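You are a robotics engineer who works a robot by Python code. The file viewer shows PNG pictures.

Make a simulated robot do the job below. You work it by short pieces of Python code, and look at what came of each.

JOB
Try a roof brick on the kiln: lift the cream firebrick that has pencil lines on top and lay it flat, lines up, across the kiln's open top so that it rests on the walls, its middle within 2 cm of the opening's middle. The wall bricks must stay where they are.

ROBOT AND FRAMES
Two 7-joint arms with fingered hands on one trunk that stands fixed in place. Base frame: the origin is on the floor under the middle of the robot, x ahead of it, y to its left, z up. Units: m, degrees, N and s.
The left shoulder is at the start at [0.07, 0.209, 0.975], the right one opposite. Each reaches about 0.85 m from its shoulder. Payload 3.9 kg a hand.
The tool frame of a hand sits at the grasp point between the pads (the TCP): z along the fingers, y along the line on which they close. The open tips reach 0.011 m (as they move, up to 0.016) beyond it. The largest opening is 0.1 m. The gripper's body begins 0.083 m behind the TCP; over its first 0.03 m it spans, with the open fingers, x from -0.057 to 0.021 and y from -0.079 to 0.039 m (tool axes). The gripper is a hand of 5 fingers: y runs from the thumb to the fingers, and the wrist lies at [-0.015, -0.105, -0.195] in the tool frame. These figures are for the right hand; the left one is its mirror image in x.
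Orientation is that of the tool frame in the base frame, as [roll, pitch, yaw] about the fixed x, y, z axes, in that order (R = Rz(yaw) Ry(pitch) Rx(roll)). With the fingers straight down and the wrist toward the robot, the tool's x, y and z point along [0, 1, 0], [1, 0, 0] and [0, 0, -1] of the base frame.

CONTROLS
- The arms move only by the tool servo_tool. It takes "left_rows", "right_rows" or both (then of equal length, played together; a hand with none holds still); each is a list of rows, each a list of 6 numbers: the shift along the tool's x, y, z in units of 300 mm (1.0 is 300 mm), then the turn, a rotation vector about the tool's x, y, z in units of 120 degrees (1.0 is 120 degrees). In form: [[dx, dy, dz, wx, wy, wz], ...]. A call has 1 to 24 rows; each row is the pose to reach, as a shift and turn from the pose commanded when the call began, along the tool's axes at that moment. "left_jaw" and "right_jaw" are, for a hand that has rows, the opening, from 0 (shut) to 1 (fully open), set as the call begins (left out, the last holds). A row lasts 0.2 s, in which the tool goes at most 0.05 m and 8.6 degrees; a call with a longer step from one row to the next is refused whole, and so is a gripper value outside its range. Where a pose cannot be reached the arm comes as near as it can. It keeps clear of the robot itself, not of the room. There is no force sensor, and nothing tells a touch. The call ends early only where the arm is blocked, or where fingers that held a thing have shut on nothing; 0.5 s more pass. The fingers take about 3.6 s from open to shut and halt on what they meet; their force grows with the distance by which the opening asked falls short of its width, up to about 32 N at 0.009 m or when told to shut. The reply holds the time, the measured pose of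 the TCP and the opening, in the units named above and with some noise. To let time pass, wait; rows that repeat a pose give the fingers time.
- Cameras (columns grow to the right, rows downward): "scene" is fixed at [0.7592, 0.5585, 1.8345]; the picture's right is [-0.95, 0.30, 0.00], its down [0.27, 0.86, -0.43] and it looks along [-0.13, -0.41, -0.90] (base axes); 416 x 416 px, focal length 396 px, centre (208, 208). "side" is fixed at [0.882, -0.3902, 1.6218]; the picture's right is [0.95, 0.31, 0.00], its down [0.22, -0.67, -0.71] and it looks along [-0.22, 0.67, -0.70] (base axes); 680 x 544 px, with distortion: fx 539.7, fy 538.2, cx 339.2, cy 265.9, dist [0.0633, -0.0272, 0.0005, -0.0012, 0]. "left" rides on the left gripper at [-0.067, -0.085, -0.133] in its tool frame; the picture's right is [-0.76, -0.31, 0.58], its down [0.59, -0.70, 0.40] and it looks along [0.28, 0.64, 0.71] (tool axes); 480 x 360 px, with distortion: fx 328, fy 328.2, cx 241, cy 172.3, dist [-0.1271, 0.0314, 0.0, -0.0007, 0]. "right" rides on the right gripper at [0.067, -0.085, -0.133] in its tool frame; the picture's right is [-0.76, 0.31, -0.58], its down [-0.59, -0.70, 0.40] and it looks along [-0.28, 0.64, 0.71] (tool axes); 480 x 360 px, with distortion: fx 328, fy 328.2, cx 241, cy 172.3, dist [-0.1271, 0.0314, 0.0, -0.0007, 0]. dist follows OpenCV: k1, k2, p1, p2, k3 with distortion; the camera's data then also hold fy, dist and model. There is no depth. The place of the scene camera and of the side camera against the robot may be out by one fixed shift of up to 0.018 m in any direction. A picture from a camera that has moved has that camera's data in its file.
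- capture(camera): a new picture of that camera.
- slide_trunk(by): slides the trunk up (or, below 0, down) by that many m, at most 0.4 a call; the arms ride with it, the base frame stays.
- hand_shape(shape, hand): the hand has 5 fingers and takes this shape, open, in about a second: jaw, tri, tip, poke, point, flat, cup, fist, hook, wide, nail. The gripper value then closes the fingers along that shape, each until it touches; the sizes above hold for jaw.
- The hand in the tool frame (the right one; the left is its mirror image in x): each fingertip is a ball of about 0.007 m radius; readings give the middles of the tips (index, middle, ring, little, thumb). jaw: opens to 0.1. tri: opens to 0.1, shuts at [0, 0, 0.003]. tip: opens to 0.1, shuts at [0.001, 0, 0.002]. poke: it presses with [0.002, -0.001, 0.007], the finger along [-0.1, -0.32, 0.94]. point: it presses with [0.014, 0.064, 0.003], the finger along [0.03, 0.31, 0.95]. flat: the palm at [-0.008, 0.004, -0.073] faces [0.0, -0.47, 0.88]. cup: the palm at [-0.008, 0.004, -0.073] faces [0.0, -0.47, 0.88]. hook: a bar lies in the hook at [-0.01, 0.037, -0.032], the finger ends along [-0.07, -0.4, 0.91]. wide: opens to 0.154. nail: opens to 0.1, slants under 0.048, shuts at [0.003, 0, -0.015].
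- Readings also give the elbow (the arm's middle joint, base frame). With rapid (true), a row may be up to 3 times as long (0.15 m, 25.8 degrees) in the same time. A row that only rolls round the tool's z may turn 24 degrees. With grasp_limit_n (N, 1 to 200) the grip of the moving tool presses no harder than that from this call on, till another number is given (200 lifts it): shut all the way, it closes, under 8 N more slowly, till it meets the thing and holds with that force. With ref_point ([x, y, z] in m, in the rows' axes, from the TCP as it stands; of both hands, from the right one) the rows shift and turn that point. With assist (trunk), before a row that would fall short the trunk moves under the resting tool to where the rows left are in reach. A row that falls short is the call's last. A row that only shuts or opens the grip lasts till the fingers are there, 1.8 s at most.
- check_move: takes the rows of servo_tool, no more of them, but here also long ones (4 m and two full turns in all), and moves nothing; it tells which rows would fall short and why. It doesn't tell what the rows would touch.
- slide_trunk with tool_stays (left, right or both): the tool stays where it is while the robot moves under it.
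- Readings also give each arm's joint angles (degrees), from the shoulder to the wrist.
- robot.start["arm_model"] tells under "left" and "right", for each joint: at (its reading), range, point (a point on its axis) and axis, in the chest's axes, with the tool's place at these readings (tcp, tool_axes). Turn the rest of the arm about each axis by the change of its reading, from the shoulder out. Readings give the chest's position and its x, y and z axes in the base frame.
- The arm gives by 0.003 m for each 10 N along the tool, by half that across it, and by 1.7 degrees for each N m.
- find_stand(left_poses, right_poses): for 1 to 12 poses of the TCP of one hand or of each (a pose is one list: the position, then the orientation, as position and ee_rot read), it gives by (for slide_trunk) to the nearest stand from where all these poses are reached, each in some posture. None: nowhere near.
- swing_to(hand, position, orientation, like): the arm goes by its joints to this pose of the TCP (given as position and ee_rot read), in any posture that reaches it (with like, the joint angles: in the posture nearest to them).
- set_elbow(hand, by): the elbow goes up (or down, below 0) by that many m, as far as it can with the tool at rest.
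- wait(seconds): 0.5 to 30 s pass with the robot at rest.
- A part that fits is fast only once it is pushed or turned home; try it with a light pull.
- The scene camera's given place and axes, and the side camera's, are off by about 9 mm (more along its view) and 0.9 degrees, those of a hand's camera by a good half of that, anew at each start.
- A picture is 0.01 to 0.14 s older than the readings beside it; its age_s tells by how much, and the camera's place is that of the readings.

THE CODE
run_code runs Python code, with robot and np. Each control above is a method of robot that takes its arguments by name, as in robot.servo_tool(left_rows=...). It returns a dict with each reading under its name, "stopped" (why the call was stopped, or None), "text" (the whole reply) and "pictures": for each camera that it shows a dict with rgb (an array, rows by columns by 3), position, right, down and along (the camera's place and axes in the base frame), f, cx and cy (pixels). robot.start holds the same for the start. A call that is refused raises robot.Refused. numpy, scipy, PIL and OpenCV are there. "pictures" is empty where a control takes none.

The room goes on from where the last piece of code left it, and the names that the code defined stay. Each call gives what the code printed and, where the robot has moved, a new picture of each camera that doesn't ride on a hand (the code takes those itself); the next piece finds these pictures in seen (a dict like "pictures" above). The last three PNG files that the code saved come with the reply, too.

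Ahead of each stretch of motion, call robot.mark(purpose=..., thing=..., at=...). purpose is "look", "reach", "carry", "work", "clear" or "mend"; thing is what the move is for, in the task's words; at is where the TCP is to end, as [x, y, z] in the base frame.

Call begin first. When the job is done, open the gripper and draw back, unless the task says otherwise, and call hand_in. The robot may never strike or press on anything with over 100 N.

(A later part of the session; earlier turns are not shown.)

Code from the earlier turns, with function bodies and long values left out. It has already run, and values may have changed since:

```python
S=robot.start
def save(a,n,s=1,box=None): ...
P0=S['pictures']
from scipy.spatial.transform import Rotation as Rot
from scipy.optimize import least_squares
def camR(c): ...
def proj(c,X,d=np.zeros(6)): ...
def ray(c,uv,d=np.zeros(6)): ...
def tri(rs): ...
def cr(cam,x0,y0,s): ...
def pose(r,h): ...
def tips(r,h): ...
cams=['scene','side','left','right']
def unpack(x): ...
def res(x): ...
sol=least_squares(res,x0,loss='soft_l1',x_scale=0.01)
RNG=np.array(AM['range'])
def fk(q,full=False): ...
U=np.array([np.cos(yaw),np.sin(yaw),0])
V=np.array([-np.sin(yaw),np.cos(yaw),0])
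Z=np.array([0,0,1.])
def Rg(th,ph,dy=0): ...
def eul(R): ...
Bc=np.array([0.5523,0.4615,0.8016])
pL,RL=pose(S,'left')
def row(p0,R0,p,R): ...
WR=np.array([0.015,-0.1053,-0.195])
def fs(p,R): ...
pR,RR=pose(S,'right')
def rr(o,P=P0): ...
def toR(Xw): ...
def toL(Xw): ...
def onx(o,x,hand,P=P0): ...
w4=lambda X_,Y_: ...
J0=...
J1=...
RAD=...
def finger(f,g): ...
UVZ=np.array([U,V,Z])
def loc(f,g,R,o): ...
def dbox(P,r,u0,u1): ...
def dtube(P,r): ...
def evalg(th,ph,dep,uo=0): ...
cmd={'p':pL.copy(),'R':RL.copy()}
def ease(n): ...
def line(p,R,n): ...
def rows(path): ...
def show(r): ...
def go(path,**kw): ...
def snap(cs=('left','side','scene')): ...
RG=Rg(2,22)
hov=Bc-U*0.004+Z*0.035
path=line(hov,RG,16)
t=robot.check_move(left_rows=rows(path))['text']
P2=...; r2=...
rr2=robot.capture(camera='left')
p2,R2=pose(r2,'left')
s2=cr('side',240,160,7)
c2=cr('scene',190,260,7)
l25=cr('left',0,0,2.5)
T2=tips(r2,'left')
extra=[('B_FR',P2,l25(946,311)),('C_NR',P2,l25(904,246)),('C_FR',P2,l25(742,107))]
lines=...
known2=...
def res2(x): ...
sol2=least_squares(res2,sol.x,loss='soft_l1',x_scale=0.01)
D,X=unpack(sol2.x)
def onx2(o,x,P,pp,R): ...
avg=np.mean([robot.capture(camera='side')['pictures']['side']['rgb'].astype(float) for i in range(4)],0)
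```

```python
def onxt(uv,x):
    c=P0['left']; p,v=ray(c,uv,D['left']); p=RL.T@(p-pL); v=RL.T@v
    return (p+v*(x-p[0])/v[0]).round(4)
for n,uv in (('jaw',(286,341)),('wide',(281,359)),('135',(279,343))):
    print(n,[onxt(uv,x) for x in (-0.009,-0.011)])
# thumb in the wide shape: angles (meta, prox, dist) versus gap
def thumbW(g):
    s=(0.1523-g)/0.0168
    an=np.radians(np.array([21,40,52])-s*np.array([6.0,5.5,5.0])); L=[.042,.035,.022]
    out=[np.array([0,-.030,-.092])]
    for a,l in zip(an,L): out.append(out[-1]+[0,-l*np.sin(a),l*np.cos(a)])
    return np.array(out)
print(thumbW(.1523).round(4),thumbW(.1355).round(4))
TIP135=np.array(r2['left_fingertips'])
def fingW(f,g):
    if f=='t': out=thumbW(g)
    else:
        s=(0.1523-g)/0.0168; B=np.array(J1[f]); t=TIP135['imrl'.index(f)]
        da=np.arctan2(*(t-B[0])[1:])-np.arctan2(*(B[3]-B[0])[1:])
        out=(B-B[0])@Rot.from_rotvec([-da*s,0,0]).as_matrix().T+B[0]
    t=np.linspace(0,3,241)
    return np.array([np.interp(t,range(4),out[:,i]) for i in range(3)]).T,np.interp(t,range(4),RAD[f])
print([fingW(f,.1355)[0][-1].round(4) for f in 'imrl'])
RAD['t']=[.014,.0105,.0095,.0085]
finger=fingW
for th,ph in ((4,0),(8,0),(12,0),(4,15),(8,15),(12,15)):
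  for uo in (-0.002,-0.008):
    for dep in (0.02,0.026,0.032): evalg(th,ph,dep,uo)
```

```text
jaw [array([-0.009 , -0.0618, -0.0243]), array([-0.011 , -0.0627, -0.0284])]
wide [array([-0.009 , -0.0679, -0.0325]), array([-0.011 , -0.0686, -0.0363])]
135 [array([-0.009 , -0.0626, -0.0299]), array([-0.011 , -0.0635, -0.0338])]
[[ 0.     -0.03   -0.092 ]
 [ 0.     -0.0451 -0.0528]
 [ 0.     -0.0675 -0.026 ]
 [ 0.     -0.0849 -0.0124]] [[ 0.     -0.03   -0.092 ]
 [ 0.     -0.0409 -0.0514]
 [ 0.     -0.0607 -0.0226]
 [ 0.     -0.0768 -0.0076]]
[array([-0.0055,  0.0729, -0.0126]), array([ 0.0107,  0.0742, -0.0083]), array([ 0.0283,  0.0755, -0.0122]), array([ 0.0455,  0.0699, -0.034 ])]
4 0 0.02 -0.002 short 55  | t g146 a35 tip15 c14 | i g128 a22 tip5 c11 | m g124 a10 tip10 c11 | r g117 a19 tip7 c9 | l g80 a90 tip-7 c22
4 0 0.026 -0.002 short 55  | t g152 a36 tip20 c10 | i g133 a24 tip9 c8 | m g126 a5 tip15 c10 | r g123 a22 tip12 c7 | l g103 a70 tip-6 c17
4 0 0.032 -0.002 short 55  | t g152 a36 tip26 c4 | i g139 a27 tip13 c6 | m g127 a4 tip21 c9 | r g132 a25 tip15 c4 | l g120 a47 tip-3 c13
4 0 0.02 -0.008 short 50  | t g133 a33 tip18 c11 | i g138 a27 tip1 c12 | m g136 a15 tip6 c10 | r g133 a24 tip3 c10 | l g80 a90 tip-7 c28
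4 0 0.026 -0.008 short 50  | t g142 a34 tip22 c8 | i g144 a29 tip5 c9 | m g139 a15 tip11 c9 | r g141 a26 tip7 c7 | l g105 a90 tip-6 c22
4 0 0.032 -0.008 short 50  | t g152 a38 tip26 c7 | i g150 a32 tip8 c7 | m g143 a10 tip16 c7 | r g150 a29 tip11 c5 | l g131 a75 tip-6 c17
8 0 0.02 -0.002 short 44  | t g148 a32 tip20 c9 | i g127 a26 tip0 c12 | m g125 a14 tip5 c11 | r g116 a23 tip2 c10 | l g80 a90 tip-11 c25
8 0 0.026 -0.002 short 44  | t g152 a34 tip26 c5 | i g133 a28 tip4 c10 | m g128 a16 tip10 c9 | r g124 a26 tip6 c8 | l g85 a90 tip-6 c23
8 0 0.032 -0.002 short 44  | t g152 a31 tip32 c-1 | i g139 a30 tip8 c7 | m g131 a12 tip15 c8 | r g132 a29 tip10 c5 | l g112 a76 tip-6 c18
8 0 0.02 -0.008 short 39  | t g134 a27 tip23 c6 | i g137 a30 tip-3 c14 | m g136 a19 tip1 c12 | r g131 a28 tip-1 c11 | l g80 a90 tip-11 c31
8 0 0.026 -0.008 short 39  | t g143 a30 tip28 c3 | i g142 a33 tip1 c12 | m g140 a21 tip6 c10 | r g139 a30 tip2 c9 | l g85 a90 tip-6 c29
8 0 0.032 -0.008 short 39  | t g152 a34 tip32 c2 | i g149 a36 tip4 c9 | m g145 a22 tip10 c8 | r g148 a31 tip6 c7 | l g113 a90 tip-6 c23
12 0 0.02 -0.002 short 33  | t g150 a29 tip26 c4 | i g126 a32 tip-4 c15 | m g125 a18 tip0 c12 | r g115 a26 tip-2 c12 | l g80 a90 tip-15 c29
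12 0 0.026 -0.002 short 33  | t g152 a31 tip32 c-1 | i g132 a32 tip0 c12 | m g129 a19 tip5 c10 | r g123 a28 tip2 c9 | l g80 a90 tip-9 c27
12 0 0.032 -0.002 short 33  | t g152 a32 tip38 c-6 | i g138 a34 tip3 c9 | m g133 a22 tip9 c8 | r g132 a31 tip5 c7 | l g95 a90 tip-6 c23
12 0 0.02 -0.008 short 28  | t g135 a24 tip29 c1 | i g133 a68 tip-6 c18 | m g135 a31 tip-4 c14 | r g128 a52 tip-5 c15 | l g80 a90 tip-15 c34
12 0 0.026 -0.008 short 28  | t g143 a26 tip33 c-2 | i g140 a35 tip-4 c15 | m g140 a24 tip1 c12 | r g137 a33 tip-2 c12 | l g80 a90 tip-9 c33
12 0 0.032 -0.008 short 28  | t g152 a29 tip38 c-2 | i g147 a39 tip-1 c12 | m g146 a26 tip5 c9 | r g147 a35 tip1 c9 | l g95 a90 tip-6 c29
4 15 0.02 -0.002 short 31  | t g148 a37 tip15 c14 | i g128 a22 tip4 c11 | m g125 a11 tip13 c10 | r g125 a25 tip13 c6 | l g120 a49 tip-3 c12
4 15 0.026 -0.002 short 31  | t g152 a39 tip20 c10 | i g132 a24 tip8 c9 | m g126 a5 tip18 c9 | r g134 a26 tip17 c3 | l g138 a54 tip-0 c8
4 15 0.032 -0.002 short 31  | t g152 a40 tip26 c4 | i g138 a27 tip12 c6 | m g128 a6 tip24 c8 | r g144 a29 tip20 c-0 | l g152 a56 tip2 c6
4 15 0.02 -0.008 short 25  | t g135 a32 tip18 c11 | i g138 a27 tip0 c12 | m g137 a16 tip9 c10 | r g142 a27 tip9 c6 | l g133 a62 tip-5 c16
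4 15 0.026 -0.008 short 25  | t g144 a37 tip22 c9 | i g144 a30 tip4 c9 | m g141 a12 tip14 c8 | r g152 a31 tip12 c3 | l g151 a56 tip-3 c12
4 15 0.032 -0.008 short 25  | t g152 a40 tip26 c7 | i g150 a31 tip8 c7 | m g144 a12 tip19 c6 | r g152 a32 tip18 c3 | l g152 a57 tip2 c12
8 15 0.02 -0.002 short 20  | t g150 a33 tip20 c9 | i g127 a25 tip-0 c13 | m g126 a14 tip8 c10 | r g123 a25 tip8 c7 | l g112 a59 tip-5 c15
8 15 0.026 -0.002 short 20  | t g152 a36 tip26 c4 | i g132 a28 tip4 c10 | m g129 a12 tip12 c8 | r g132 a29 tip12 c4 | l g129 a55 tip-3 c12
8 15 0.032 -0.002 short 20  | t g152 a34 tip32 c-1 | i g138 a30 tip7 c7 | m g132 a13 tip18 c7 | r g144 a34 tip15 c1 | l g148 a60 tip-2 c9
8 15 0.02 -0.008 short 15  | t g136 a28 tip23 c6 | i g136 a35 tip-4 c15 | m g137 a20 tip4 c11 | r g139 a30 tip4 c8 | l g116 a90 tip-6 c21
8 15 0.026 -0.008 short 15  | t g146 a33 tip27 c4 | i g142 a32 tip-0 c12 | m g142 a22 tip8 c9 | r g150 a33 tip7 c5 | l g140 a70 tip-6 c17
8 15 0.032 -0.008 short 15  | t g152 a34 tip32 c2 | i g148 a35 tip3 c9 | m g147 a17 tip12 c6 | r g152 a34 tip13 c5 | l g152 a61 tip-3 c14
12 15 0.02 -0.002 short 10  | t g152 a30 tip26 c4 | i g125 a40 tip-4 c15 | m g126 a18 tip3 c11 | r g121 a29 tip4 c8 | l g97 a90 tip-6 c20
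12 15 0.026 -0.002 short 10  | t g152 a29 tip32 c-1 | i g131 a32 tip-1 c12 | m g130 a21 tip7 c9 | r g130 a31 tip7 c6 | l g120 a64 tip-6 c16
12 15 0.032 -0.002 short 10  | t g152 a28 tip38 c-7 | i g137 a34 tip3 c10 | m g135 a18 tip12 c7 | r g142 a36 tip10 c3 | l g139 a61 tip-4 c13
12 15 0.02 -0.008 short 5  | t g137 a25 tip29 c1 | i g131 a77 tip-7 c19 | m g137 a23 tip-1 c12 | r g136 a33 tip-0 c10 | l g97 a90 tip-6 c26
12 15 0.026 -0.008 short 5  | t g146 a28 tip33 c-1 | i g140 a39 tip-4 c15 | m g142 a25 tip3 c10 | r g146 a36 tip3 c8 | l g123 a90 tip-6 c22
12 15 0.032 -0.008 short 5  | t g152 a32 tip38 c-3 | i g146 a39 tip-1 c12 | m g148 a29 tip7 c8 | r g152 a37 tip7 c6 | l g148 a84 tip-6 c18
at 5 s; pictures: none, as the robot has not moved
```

```python
Bc=np.array([0.5529,0.459,0.8033]); Kc=np.array([0.839,0.0316,0.9885]); HB=0.062; LB=0.229
fT=np.array([0,.8829,.4695]); nT=np.array([0,-.4695,.8829])
def rv(a,d): return Rot.from_rotvec(np.array(a)*np.radians(d)).as_matrix()
def Rh(h,e,psi,roll=0):
    sg=1 if h=='right' else -1
    R0=np.array([sg*Z,U,sg*V]).T@np.array([[1,0,0],fT,nT])
    u,s,vt=np.linalg.svd(R0); R0=u@vt
    return rv(V,e)@rv(Z,sg*psi)@rv(U,-sg*roll)@R0
MT={'right':np.array([-.011,.102,-.022]),'left':np.array([.011,.102,-.022])}
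def hp(h,top,e,psi,out=0,du=0.003,dz=-0.03):
    sg=1 if h=='right' else -1; R=Rh(h,e,psi)
    return top-sg*V*(LB/2+0.007+out)+U*du+Z*dz-R@MT[h],R
C={'left':[cmd['p'],cmd['R']],'right':[pR.copy(),RR.copy()]}
def rws(h,path): return [[float(a) for a in row(*C[h],p,R)] for p,R in path]
for e,psi in ((25,0),(25,6),(25,12),(30,8),(35,8),(20,8)):
    print('---',e,psi)
    lift=0.18; Kt=Kc+Z*(HB-lift)
    tops=[Bc+Z*0.1,Bc,Bc+Z*0.09+(Kt-Bc)*[.2,.2,0],Kt+Z*0.03-(Kt-Bc)*[.5,.5,0],Kt+Z*0.03,Kt]
    pa={h:[hp(h,t,e,psi) for t in tops] for h in C}
    for h in C:
        W=WR*[(-1 if h=='right' else 1),1,1]; sh=np.array([.07,.2087*(-1 if h=='right' else 1),.975])
        print(h,[( (p+R@W).round(3).tolist(),np.linalg.norm(p+R@W-sh).round(3)) for p,R in (pa[h][1],pa[h][-1])])
    print(robot.check_move(left_rows=rws('left',pa['left']),right_rows=rws('right',pa['right']))['text'].split('left fingertips')[0])
for uv,z in (((205,143),.68),((272,160),.68),((200,190),.48),((150,120),.7),((120,40),.95)):
    p,v=ray(P0['side'],uv,D['side']); print((p+v*(z-p[2])/v[2]).round(2))
```

```text
--- 25 0
left [([0.278, 0.57, 0.881], np.float64(0.427)), ([0.564, 0.142, 0.949], np.float64(0.499))]
right [([0.367, 0.227, 0.881], np.float64(0.536)), ([0.654, -0.2, 0.949], np.float64(0.584))]
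every row is in reach

--- 25 6
left [([0.277, 0.598, 0.878], np.float64(0.451)), ([0.563, 0.17, 0.945], np.float64(0.495))]
right [([0.381, 0.203, 0.878], np.float64(0.525)), ([0.667, -0.225, 0.945], np.float64(0.598))]
every row is in reach

--- 25 12
left [([0.279, 0.626, 0.874], np.float64(0.477)), ([0.565, 0.198, 0.941], np.float64(0.497))]
right [([0.396, 0.179, 0.874], np.float64(0.517)), ([0.682, -0.248, 0.941], np.float64(0.614))]
every row is in reach

--- 30 8
left [([0.287, 0.61, 0.897], np.float64(0.463)), ([0.573, 0.182, 0.964], np.float64(0.504))]
right [([0.395, 0.197, 0.897], np.float64(0.526)), ([0.681, -0.23, 0.964], np.float64(0.612))]
every row is in reach

--- 35 8
left [([0.298, 0.613, 0.916], np.float64(0.468)), ([0.584, 0.185, 0.983], np.float64(0.515))]
right [([0.406, 0.2, 0.916], np.float64(0.533)), ([0.693, -0.227, 0.983], np.float64(0.623))]
every row is in reach

--- 20 8
left [([0.27, 0.605, 0.856], np.float64(0.459)), ([0.556, 0.178, 0.924], np.float64(0.489))]
right [([0.378, 0.193, 0.856], np.float64(0.519)), ([0.664, -0.235, 0.924], np.float64(0.597))]
every row is in reach

[0.02 0.89 0.68]
[0.26 0.88 0.68]
[-0.04  0.9   0.48]
[-0.19  0.93  0.7 ]
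[-0.21  0.93  0.95]
at 5 s; pictures: scene, side
```

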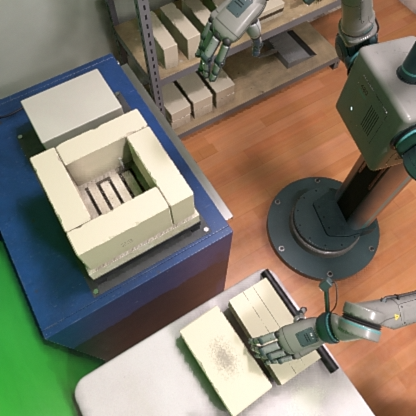

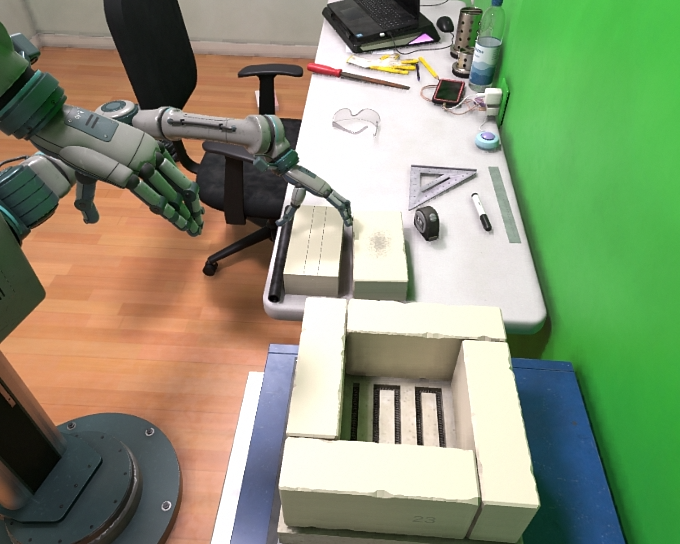

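```python
robot.mark(purpose='reach',thing='cream firebrick with pencil lines',at=[float(a) for a in hp('left',Bc,28,6)[0].round(3)])
robot.hand_shape(shape='flat',hand='left')
r3=robot.hand_shape(shape='flat',hand='right'); print(r3['text'])
P3=snap(('left','right','side','scene'))
save(np.vstack([P3['left']['rgb'],P3['right']['rgb']]),'a.png',1.5)
save(P3['side']['rgb'],'b.png',3.5,(20,70,400,310))
save(P3['scene']['rgb'],'c.png',8,(160,0,290,110))
```

```text
time: 6.4
left_position: [0.5501, 0.459, 0.835]
left_ee_rot: [177.9, 22.4, 103.9]
left_finger_gap: 0.0
left_shape: flat
left_fingertips: [[-0.0125, 0.0918, -0.0261], [0.0108, 0.1016, -0.0216], [0.0319, 0.0927, -0.0269], [0.0549, 0.0727, -0.0379], [-0.038, 0.0565, -0.0451]]
left_joint angles: [119.8, 93.4, 66.3, 95.3, -66.6, -61.7, 38.3]
left_elbow: [0.0823, 0.4987, 0.9706]
right_position: [0.5306, 0.0003, 1.2243]
right_ee_rot: [179.9, -0.1, 109.4]
right_finger_gap: 0.0
right_shape: flat
right_fingertips: [[0.0102, 0.0918, -0.0256], [-0.0096, 0.097, -0.0174], [-0.0321, 0.09, -0.022], [-0.054, 0.0708, -0.0362], [0.049, 0.0513, -0.0426]]
right_joint angles: [161.9, -1.5, 34.7, 47.0, 13.0, -96.0, 37.9]
right_elbow: [0.1806, -0.1836, 1.2457]
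trunk travel left (down, up): [-0.617, 0.223]
chest position: [-0.001, -0.0002, 0.9758]
chest axes: [[1.0, 0.0, 0.0], [0.0, 1.0, 0.0], [0.0, 0.0, 1.0]]
at 6 s; pictures: scene, side, a.png, b.png, c.png
```

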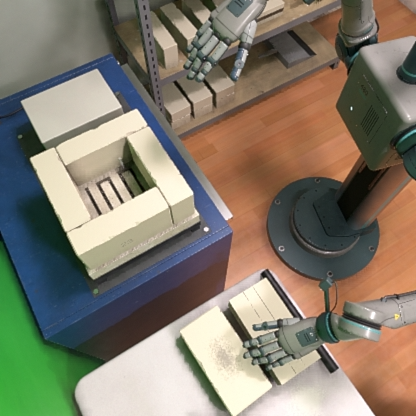

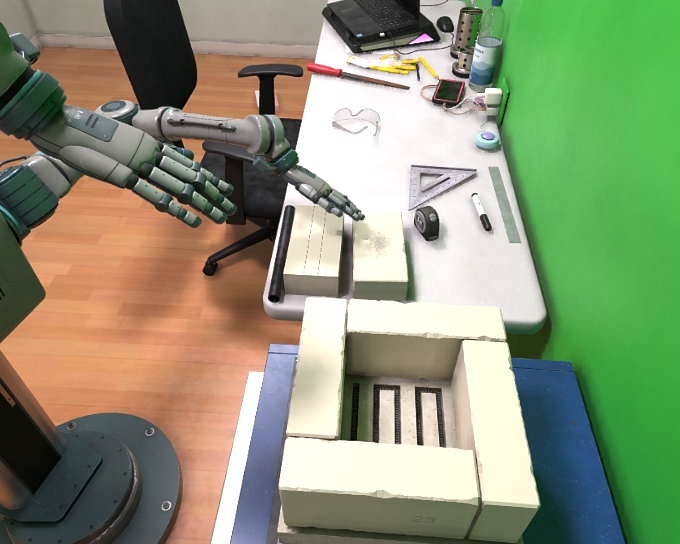

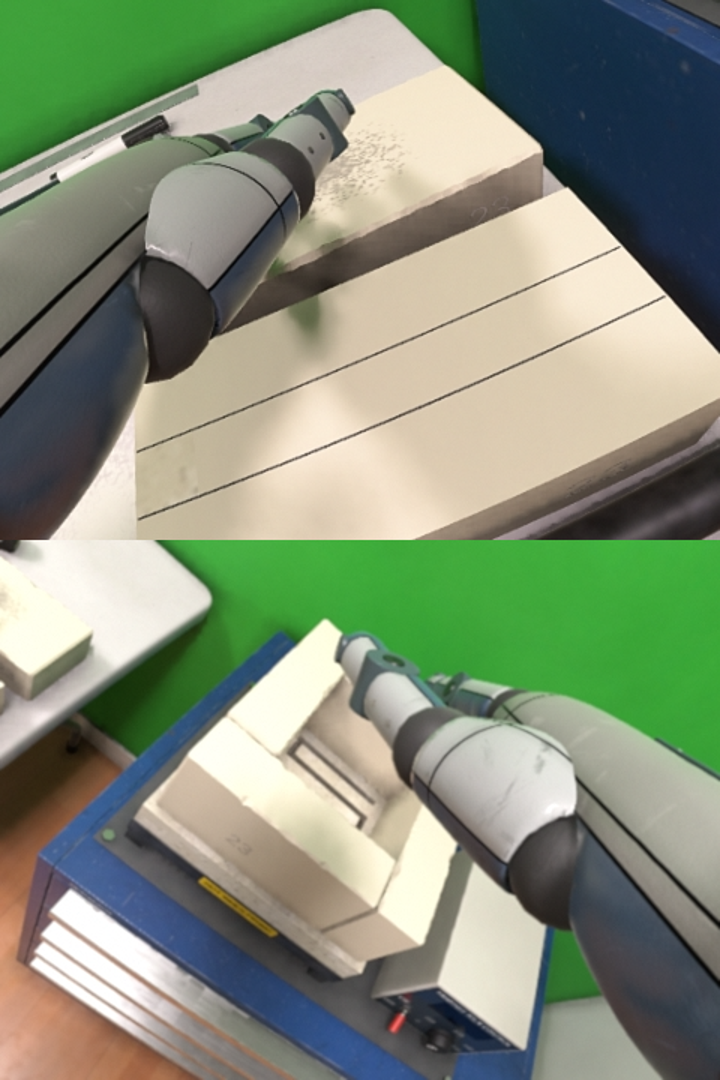

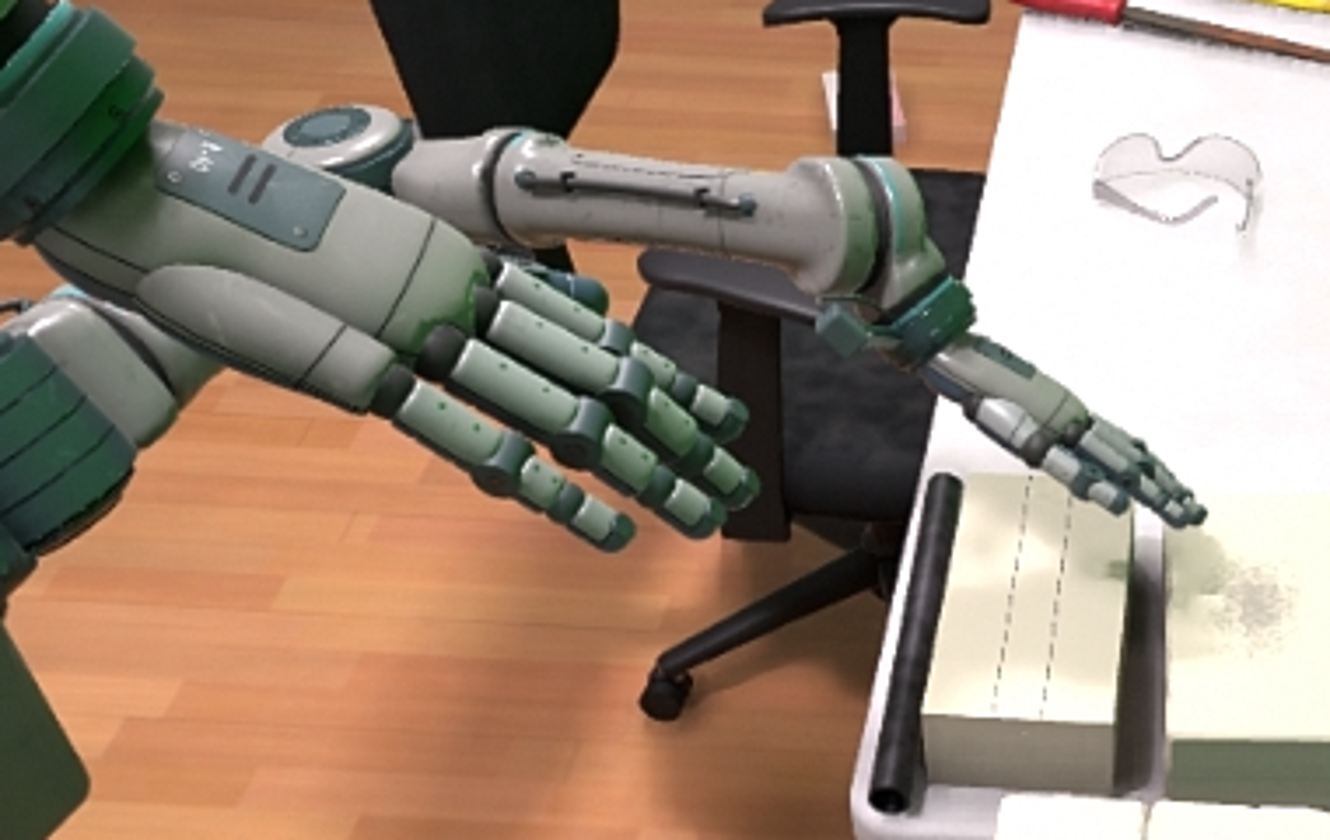

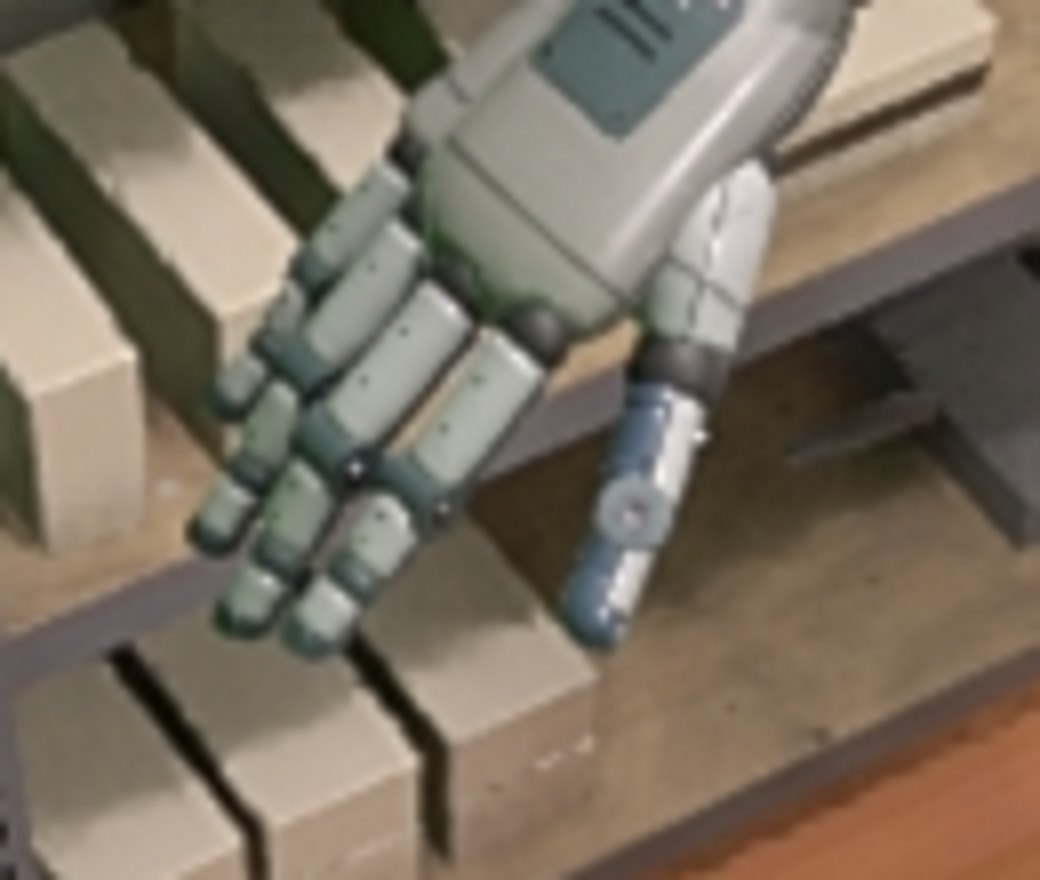

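```python
FT=np.array(r3['left_fingertips'])
MT={'left':FT[1].copy(),'right':FT[1]*[-1,1,1]}
def seg(a,b,r,n=8): return [list(np.array(a)+(np.array(b)-np.array(a))*t)+[r] for t in np.linspace(0,1,n)]
HM=[]
for i,f in enumerate('imrl'): HM+=seg(J0[f][0],FT[i],0.008,12)
HM+=seg((-.012,-.03,-.091),(-.03,.005,-.07),.014)+seg((-.03,.005,-.07),FT[4],.0105)
for x in (-.01,.01,.03,.046): HM+=seg((x,.012,-.085),(x*.6+.005,-.05,-.12),.014)
HM+=seg((.015,-.055,-.128),(.015,-.105,-.195),.045)+seg((-.067,-.085,-.133),(-.067,-.085,-.133),.022,1)
HM=np.array(HM)
def sbox(P,c,hs):
    d=np.abs((P-c)@UVZ.T)-hs; return np.linalg.norm(np.maximum(d,0),axis=1)+np.minimum(d.max(1),0)
def scap(P,a,b,r):
    t=np.clip((P-a)@(b-a)/((b-a)@(b-a)),0,1); return np.linalg.norm(P-a-np.outer(t,b-a),axis=1)-r
Cc=np.array([0.6897,0.4895,0.8018])
OB={'brick':lambda P:sbox(P,Bc-Z*HB/2,[.0572,LB/2,HB/2]),'nb':lambda P:sbox(P,Cc-Z*HB/2,[.063,.117,HB/2]),
'tube':lambda P:scap(P,X['tubeR'],X['tubeL'],.0128),'table':lambda P:P[:,2]-0.7425,
'kiln':lambda P:sbox(P,Kc-Z*.1,[.15,.15,.1]),'cab':lambda P:sbox(P,X['cabNL']+U*.27-V*.35-Z*.4,[.3,.35,.4])}
def clear(h,path):
    out={k:9 for k in OB}
    for p,R in path:
        P=p+(HM[:,:3]*[(-1 if h=='right' else 1),1,1])@R.T
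        for k in OB: out[k]=min(out[k],(OB[k](P)-HM[:,3]).min())
    return {k:round(float(v),3) for k,v in out.items()}
GP={'right':dict(e=28,psi=0,du=0.019,dz=-0.019),'left':dict(e=45,psi=0,du=0.014,dz=-0.033)}
def G(h,top,out): return hp(h,top,out=out,**GP[h])
def bez(pts,s):
    pts=np.array(pts)
    while len(pts)>1: pts=pts[:-1]*(1-s)+pts[1:]*s
    return pts[0]
def tippath(h,goal,ctrl,n,rdone=1.0):
    p0,R0=C[h]; p1,R1=goal; a=p0+R0@MT[h]; b=p1+R1@MT[h]; w=Rot.from_matrix(R0.T@R1).as_rotvec(); out=[]
    for s in ease(n):
        R=R0@Rot.from_rotvec(w*(1-(1-s)**rdone)).as_matrix()
        out.append((bez([a]+ctrl(a,b)+[b],s)-R@MT[h],R))
    return out
def steps(h,path):
    pp=[tuple(C[h])]+path
    return max(np.linalg.norm(a[0]-b[0]) for a,b in zip(pp,pp[1:])).round(3),np.degrees(max(Rot.from_matrix(a[1].T@b[1]).magnitude() for a,b in zip(pp,pp[1:]))).round(1)
N=23
pa={'left':tippath('left',G('left',Bc,0.015),lambda a,b:[a+V*0.08+Z*0.015-U*0.03,b+Z*0.07+V*0.02],N,1.2),
    'right':tippath('right',G('right',Bc,0.015),lambda a,b:[b+Z*0.25-V*0.04-U*0.03],N,1.2)}
for h in pa: print(h,steps(h,pa[h]),clear(h,pa[h]),clear(h,[G(h,Bc,0)]),G(h,Bc,0)[0].round(3))
print(robot.check_move(left_rows=rws('left',pa['left']),right_rows=rws('right',pa['right']))['text'])
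lift=0.19; Kt=Kc+Z*(HB-lift)
tops=[Bc+Z*0.1,Bc,Bc+Z*0.09+(Kt-Bc)*[.2,.2,0],Kt+Z*0.03-(Kt-Bc)*[.5,.5,0],Kt+Z*0.03,Kt]
pb={h:[G(h,t,0) for t in tops] for h in C}
print(robot.check_move(left_rows=rws('left',pb['left']),right_rows=rws('right',pb['right']))['text'])
p,R=pb['right'][-1]; print(np.linalg.norm(p+R@(WR*[-1,1,1])-[.07,-.2087,.975]))
```

```text
left (np.float64(0.009), np.float64(5.5)) {'brick': 0.013, 'nb': 0.043, 'tube': 0.016, 'table': 0.012, 'kiln': 0.311, 'cab': 0.277} {'brick': -0.002, 'nb': 0.047, 'tube': 0.016, 'table': 0.012, 'kiln': 0.444, 'cab': 0.39} [0.506 0.503 0.834]
right (np.float64(0.039), np.float64(6.7)) {'brick': 0.014, 'nb': 0.051, 'tube': 0.011, 'table': 0.01, 'kiln': 0.092, 'cab': 0.115} {'brick': -0.001, 'nb': 0.049, 'tube': 0.011, 'table': 0.01, 'kiln': 0.2, 'cab': 0.127} [0.522 0.394 0.831]
every row is in reach
left fingertips at the last pose, as now bent (base frame): [[0.54, 0.594, 0.794], [0.532, 0.593, 0.77], [0.511, 0.587, 0.762], [0.479, 0.579, 0.762], [0.531, 0.592, 0.84]]
right fingertips at the last pose, as now bent (base frame): [[0.606, 0.332, 0.809], [0.604, 0.336, 0.786], [0.587, 0.331, 0.77], [0.558, 0.32, 0.762], [0.585, 0.329, 0.862]]
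every row is in reach
left fingertips at the last pose, as now bent (base frame): [[0.83, 0.153, 0.852], [0.822, 0.151, 0.828], [0.801, 0.145, 0.821], [0.769, 0.137, 0.82], [0.821, 0.15, 0.899]]
right fingertips at the last pose, as now bent (base frame): [[0.889, -0.081, 0.867], [0.886, -0.076, 0.844], [0.869, -0.082, 0.829], [0.84, -0.093, 0.82], [0.867, -0.083, 0.92]]
0.6052579218884355
at 6 s; pictures: scene, side
```

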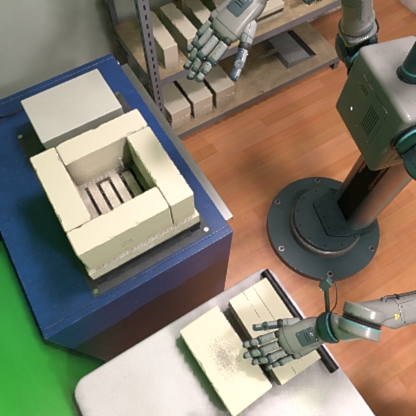

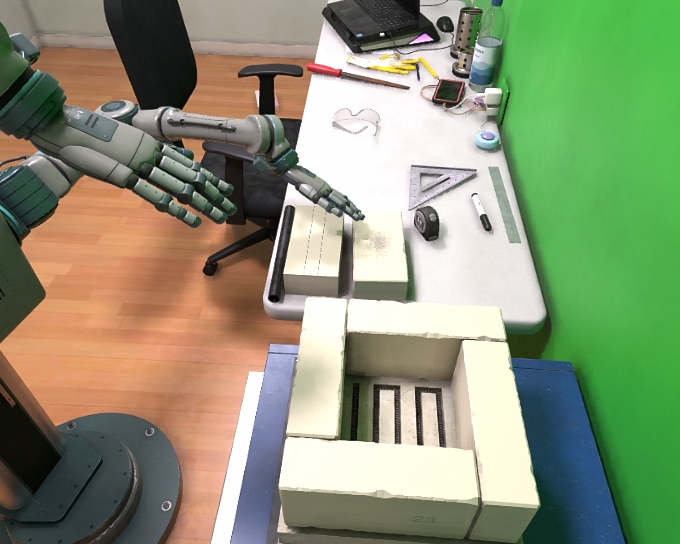

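```python
def show2(r):
    print('stopped',r['stopped'],'t',r['time'],'chest',r['chest position'])
    for h in ('left','right'):
        p,R=pose(r,h)
        print(h,'q',r[h+'_joint angles'],'elbow',r[h+'_elbow'])
        print('  err uvz mm',(UVZ@(p-C[h][0])*1e3).round(1),'deg',np.degrees(UVZ@Rot.from_matrix(R@C[h][1].T).as_rotvec()).round(2))
        F=np.array(r[h+'_fingertips'])*[(-1 if h=='right' else 1),1,1]-FT
        print('  finger give n mm',(F@nT*1e3).round(1),'x',(F[:,0]*1e3).round(1))
def go2(pa,**kw):
    r=robot.servo_tool(**{h+'_rows':rws(h,pa[h]) for h in pa},**kw)
    for h in pa: C[h]=[pa[h][-1][0].copy(),pa[h][-1][1].copy()]
    show2(r)
    if r['stopped']: print(r['text'])
    return r
def rel(r,top):
    for h in ('left','right'): print(h,((tips(r,h)-top)@UVZ.T*1e3).round(1).tolist())
pa={'left':tippath('left',G('left',Bc+Z*0.008,0.017),lambda a,b:[a+V*0.08+Z*0.025-U*0.03,b+Z*0.07+V*0.02],N,1.2),
    'right':tippath('right',G('right',Bc+Z*0.008,0.017),lambda a,b:[b+Z*0.25-V*0.04-U*0.03],N,1.2)}
for h in pa: print(h,steps(h,pa[h]),clear(h,pa[h]))
robot.mark(purpose='reach',thing='cream firebrick with pencil lines',at=[0.506,0.503,0.834])
r4=go2(pa); rel(r4,Bc)
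P4=snap(('left','right','side','scene'))
save(np.vstack([P4['left']['rgb'],P4['right']['rgb']]),'a.png',2)
save(P4['side']['rgb'],'b.png',6,(220,160,400,330))
save(P4['scene']['rgb'],'c.png',6,(190,230,390,416))
```

```text
left (np.float64(0.009), np.float64(5.5)) {'brick': 0.015, 'nb': 0.043, 'tube': 0.021, 'table': 0.02, 'kiln': 0.311, 'cab': 0.277}
right (np.float64(0.039), np.float64(6.7)) {'brick': 0.016, 'nb': 0.052, 'tube': 0.018, 'table': 0.018, 'kiln': 0.093, 'cab': 0.115}
stopped None t 13.1 chest [0.0, 0.0007, 0.9756]
left q [114.1, 108.5, 71.1, 93.7, -49.2, -62.7, 88.1] elbow [0.011, 0.4913, 0.9431]
  err uvz mm [-0.2 -3.  -0.1] deg [-0.14  0.1  -0.04]
  finger give n mm [ 0.   0.   0.   0.  -0.3] x [ 0.  0.  0.  0. -3.]
right q [66.7, -13.5, 102.0, 73.5, -147.8, -60.6, 172.0] elbow [0.3244, -0.113, 0.8729]
  err uvz mm [-0.3 -1.1 -0.7] deg [-0.28  0.2   0.17]
  finger give n mm [-0.7 -0.   1.  -0.2  0.3] x [ 0.1  0.3  1.8 -0.1 -2.8]
left [[22.7, 134.7, -1.3], [13.8, 135.3, -25.3], [-8.5, 135.8, -32.9], [-40.9, 136.1, -33.0], [13.8, 135.3, 48.0]]
right [[19.5, -139.5, 14.3], [18.8, -139.6, -12.0], [-0.6, -139.2, -27.2], [-32.0, -140.8, -34.3], [-1.6, -138.6, 57.8]]
at 13 s; pictures: scene, side, a.png, b.png, c.png
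```

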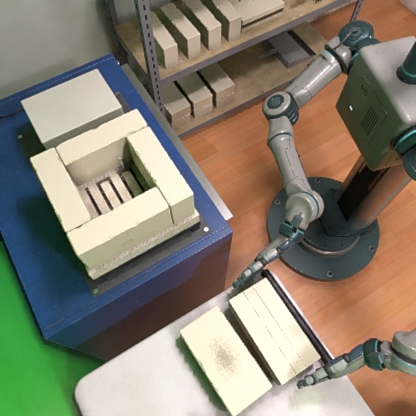

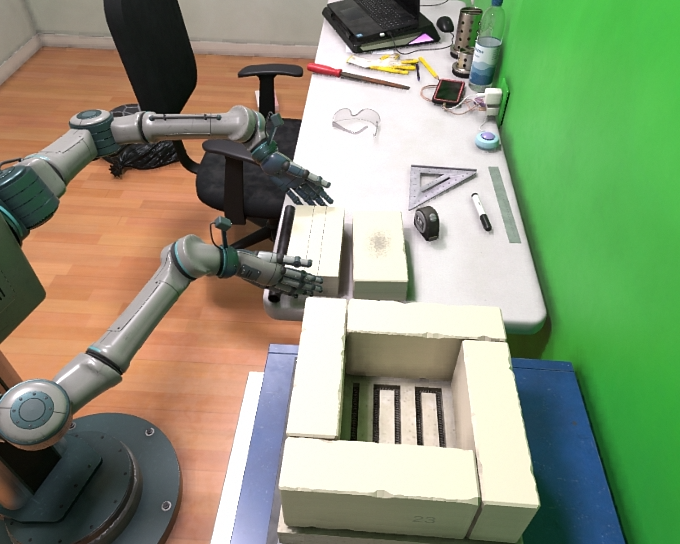

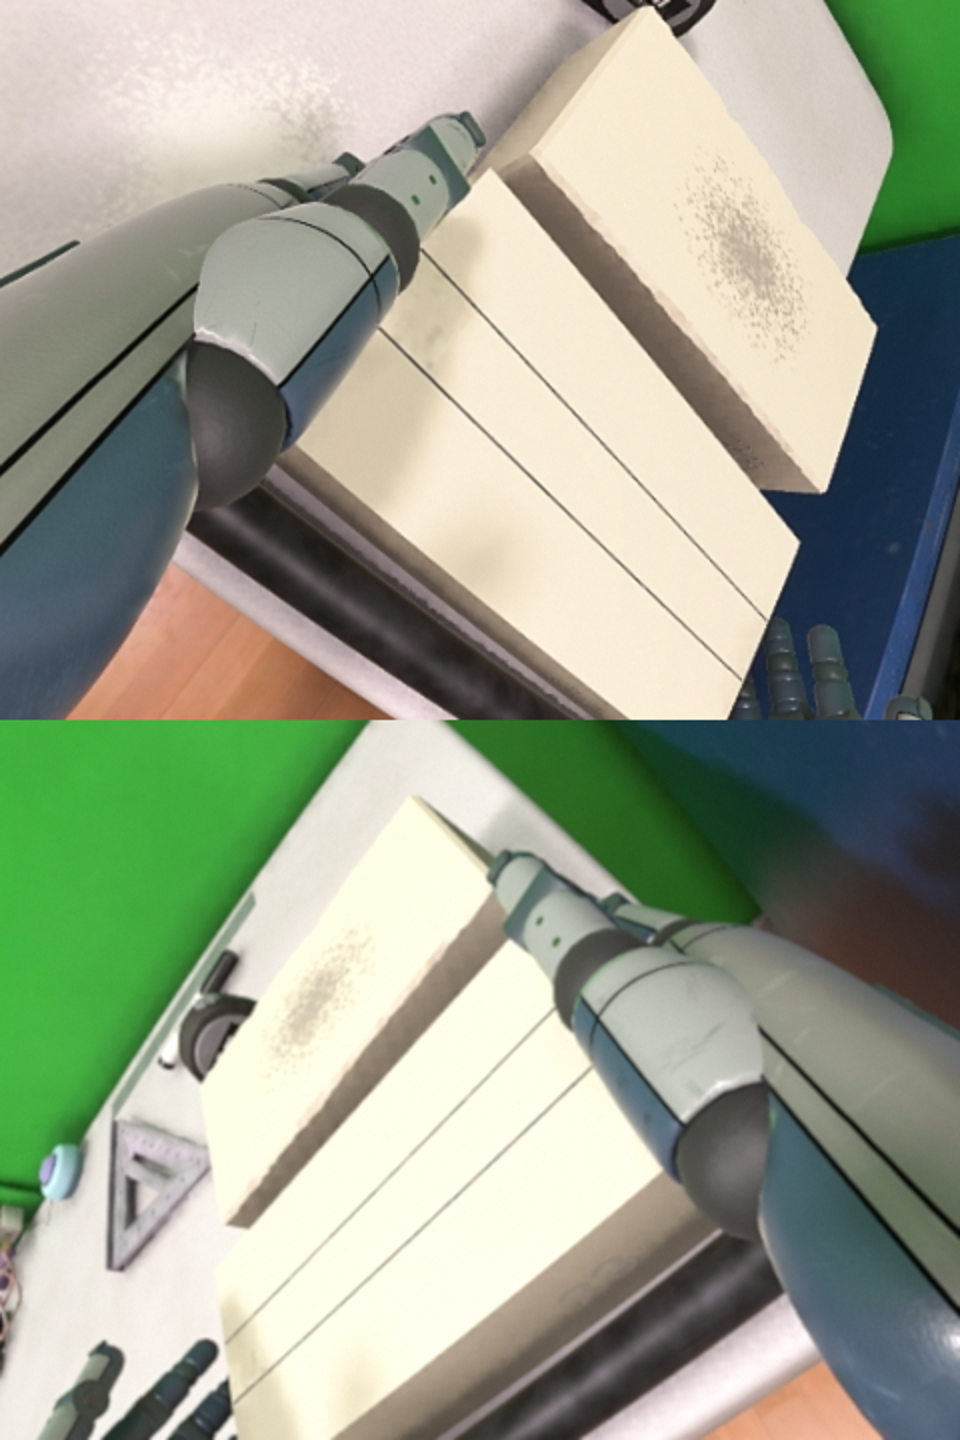

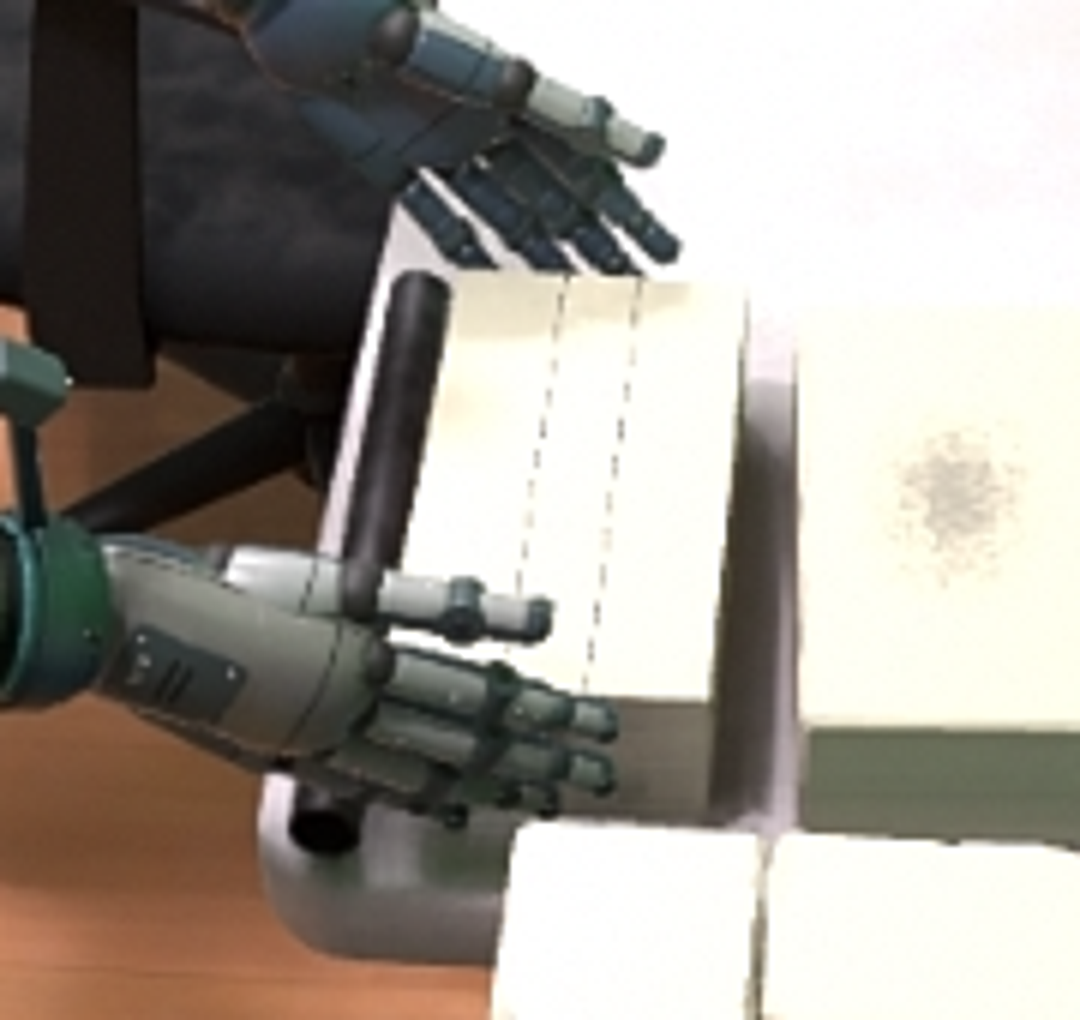

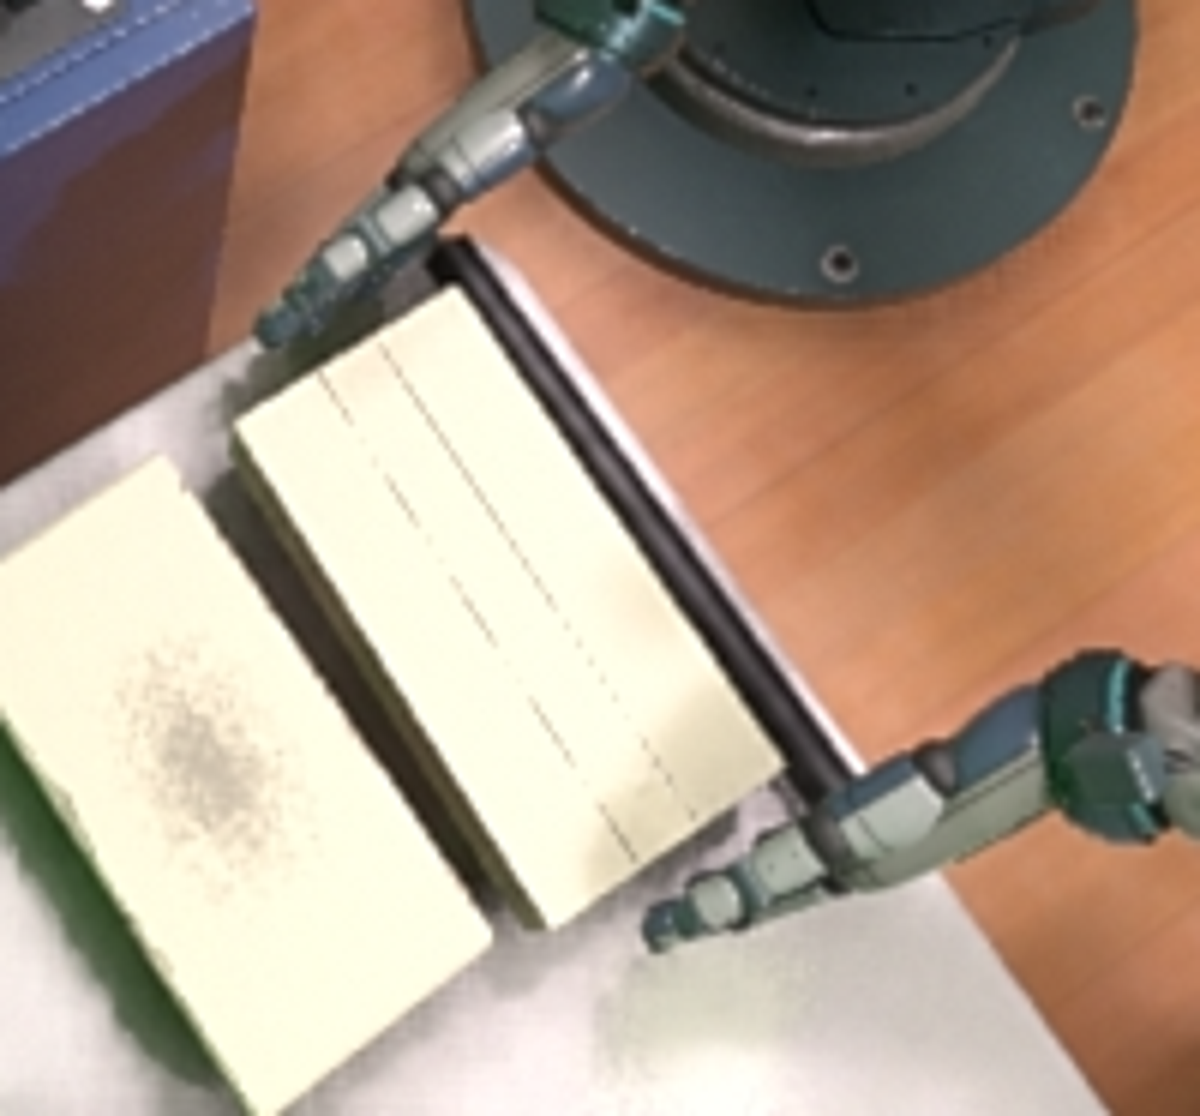

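```python
def mkfk(h):
    A=S['arm_model'][h]; q0=np.array(A['at']); PT=np.array(A['point']); AX=np.array(A['axis']); AX=AX/np.linalg.norm(AX,axis=1)[:,None]
    def f(q):
        R=np.eye(3); t=np.zeros(3); pts=[]
        for i in range(7):
            pts.append(R@PT[i]+t); Ri=Rot.from_rotvec(AX[i]*np.radians(q[i]-q0[i])).as_matrix(); t=R@(PT[i]-Ri@PT[i])+t; R=R@Ri
        return R@np.array(A['tcp'])+t,R@np.array(A['tool_axes']).T,np.array(pts)
    return f
FK={h:mkfk(h) for h in C}
def ik(h,q,p,R,zc=0.9756):
    def f(x):
        a,b,_=FK[h](x); return np.r_[(a+Z*zc-p)*1e3,np.degrees(Rot.from_matrix(b@R.T).as_rotvec())*3,(x-q)*0.02]
    s=least_squares(f,np.clip(q,RNG[:,0]+.01,RNG[:,1]-.01),bounds=(RNG[:,0],RNG[:,1])); return s.x,np.abs(s.fun[:6]).max()
lift=0.19; Kt=Kc+Z*(HB-lift)
a=Bc+Z*0.015; b=Kt+Z*0.015
tops=[Bc,a]+[bez([a,a+Z*0.10,b+Z*0.025-(b-a)*[.4,.4,0],b],s) for s in ease(20)]+[Kt]
pb={h:[G(h,t,-0.006) for t in tops] for h in C}
print(robot.check_move(left_rows=rws('left',pb['left']),right_rows=rws('right',pb['right']))['text'])
for h in ('right','left'):
    q=np.array(r4[h+'_joint angles'])
    for i,(p,R) in enumerate(pb[h]):
        q,e=ik(h,q,p,R)
        if i%2==0: print(h,i,q.round(0),round(e,2),(FK[h](q)[2][3]+Z*(.9756+lift)).round(2))
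print(r4['text'])
```

```text
every row is in reach
left fingertips at the last pose, as now bent (base frame): [[0.832, 0.147, 0.852], [0.824, 0.145, 0.828], [0.802, 0.139, 0.821], [0.771, 0.132, 0.82], [0.824, 0.144, 0.901]]
right fingertips at the last pose, as now bent (base frame): [[0.888, -0.076, 0.868], [0.887, -0.077, 0.842], [0.869, -0.081, 0.827], [0.838, -0.09, 0.819], [0.867, -0.081, 0.912]]
right 0 [  65.  -19.  102.   68. -151.  -59.  172.] 0.0 [ 0.31 -0.09  1.06]
right 2 [  66.  -19.  104.   68. -149.  -61.  171.] 0.0 [ 0.31 -0.09  1.07]
right 4 [  67.  -19.  105.   69. -148.  -62.  170.] 0.0 [ 0.32 -0.09  1.07]
right 6 [  69.  -16.  107.   72. -144.  -64.  169.] 0.0 [ 0.32 -0.1   1.08]
right 8 [  70.  -11.  110.   76. -139.  -65.  165.] 0.0 [ 0.34 -0.13  1.08]
right 10 [  71.   -1.  113.   81. -132.  -63.  157.] 0.0 [ 0.35 -0.18  1.08]
right 12 [  72.   10.  116.   81. -123.  -57.  145.] 0.0 [ 0.35 -0.23  1.09]
right 14 [  72.   17.  120.   76. -111.  -51.  127.] 0.01 [ 0.34 -0.27  1.09]
right 16 [ 72.  19. 125.  65. -97. -49. 106.] 0.01 [ 0.34 -0.28  1.09]
right 18 [ 73.  18. 130.  53. -88. -51.  91.] 0.0 [ 0.34 -0.27  1.1 ]
right 20 [ 74.  16. 133.  44. -83. -53.  82.] 0.0 [ 0.35 -0.27  1.11]
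right 22 [ 73.  15. 134.  43. -83. -52.  79.] 0.0 [ 0.35 -0.26  1.1 ]
left 0 [113. 109.  70.  97. -52. -59.  90.] 0.0 [0.01 0.49 1.13]
left 2 [113. 108.  72.  97. -52. -62.  92.] 0.0 [0.01 0.49 1.13]
left 4 [114. 108.  74.  97. -52. -64.  94.] 0.0 [0.02 0.49 1.13]
left 6 [114. 106.  77.  99. -53. -65.  99.] 0.0 [0.02 0.49 1.14]
left 8 [114. 102.  78. 101. -57. -64. 107.] 0.0 [0.04 0.5  1.15]
left 10 [113.  93.  78. 103. -64. -60. 118.] 0.0 [0.08 0.5  1.16]
left 12 [112.  80.  77. 102. -73. -55. 132.] 0.0 [0.15 0.49 1.19]
left 14 [110.  63.  76.  95. -81. -51. 144.] 0.0 [0.22 0.45 1.21]
left 16 [107.  47.  75.  84. -84. -49. 150.] 0.0 [0.28 0.4  1.22]
left 18 [105.  36.  76.  73. -84. -48. 151.] 0.0 [0.31 0.35 1.22]
left 20 [103.  29.  76.  66. -83. -48. 150.] 0.0 [0.33 0.32 1.22]
left 22 [102.  29.  76.  65. -84. -46. 151.] 0.0 [0.33 0.32 1.21]
time: 13.1
left_position: [0.5018, 0.5166, 0.8421]
left_ee_rot: [-117.8, 44.9, -165.2]
left_finger_gap: 0.0
left_shape: flat
left_fingertips: [[-0.0125, 0.0918, -0.0261], [0.0108, 0.1016, -0.0216], [0.0319, 0.0927, -0.0269], [0.0549, 0.0727, -0.0379], [-0.041, 0.0557, -0.0459]]
left_joint angles: [114.1, 108.5, 71.1, 93.7, -49.2, -62.7, 88.1]
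left_elbow: [0.011, 0.4913, 0.9431]
right_position: [0.5264, 0.3768, 0.8385]
right_ee_rot: [-118.6, -61.8, 15.4]
right_finger_gap: 0.0
right_shape: flat
right_fingertips: [[0.0124, 0.0914, -0.0271], [-0.0111, 0.1018, -0.0215], [-0.0337, 0.0928, -0.0257], [-0.0548, 0.0721, -0.0384], [0.0408, 0.0565, -0.0448]]
right_joint angles: [66.7, -13.5, 102.0, 73.5, -147.8, -60.6, 172.0]
right_elbow: [0.3244, -0.113, 0.8729]
left joints allow a turn about the tool's z of: [100.0, -80.0]
right joints allow a turn about the tool's z of: [20.0, -10.0]
trunk travel left (down, up): [-0.617, 0.223]
chest position: [0.0, 0.0007, 0.9756]
chest axes: [[1.0, 0.0, 0.0], [0.0, 1.0, 0.0], [0.0, 0.0, 1.0]]
at 13 s; pictures: scene, side
```

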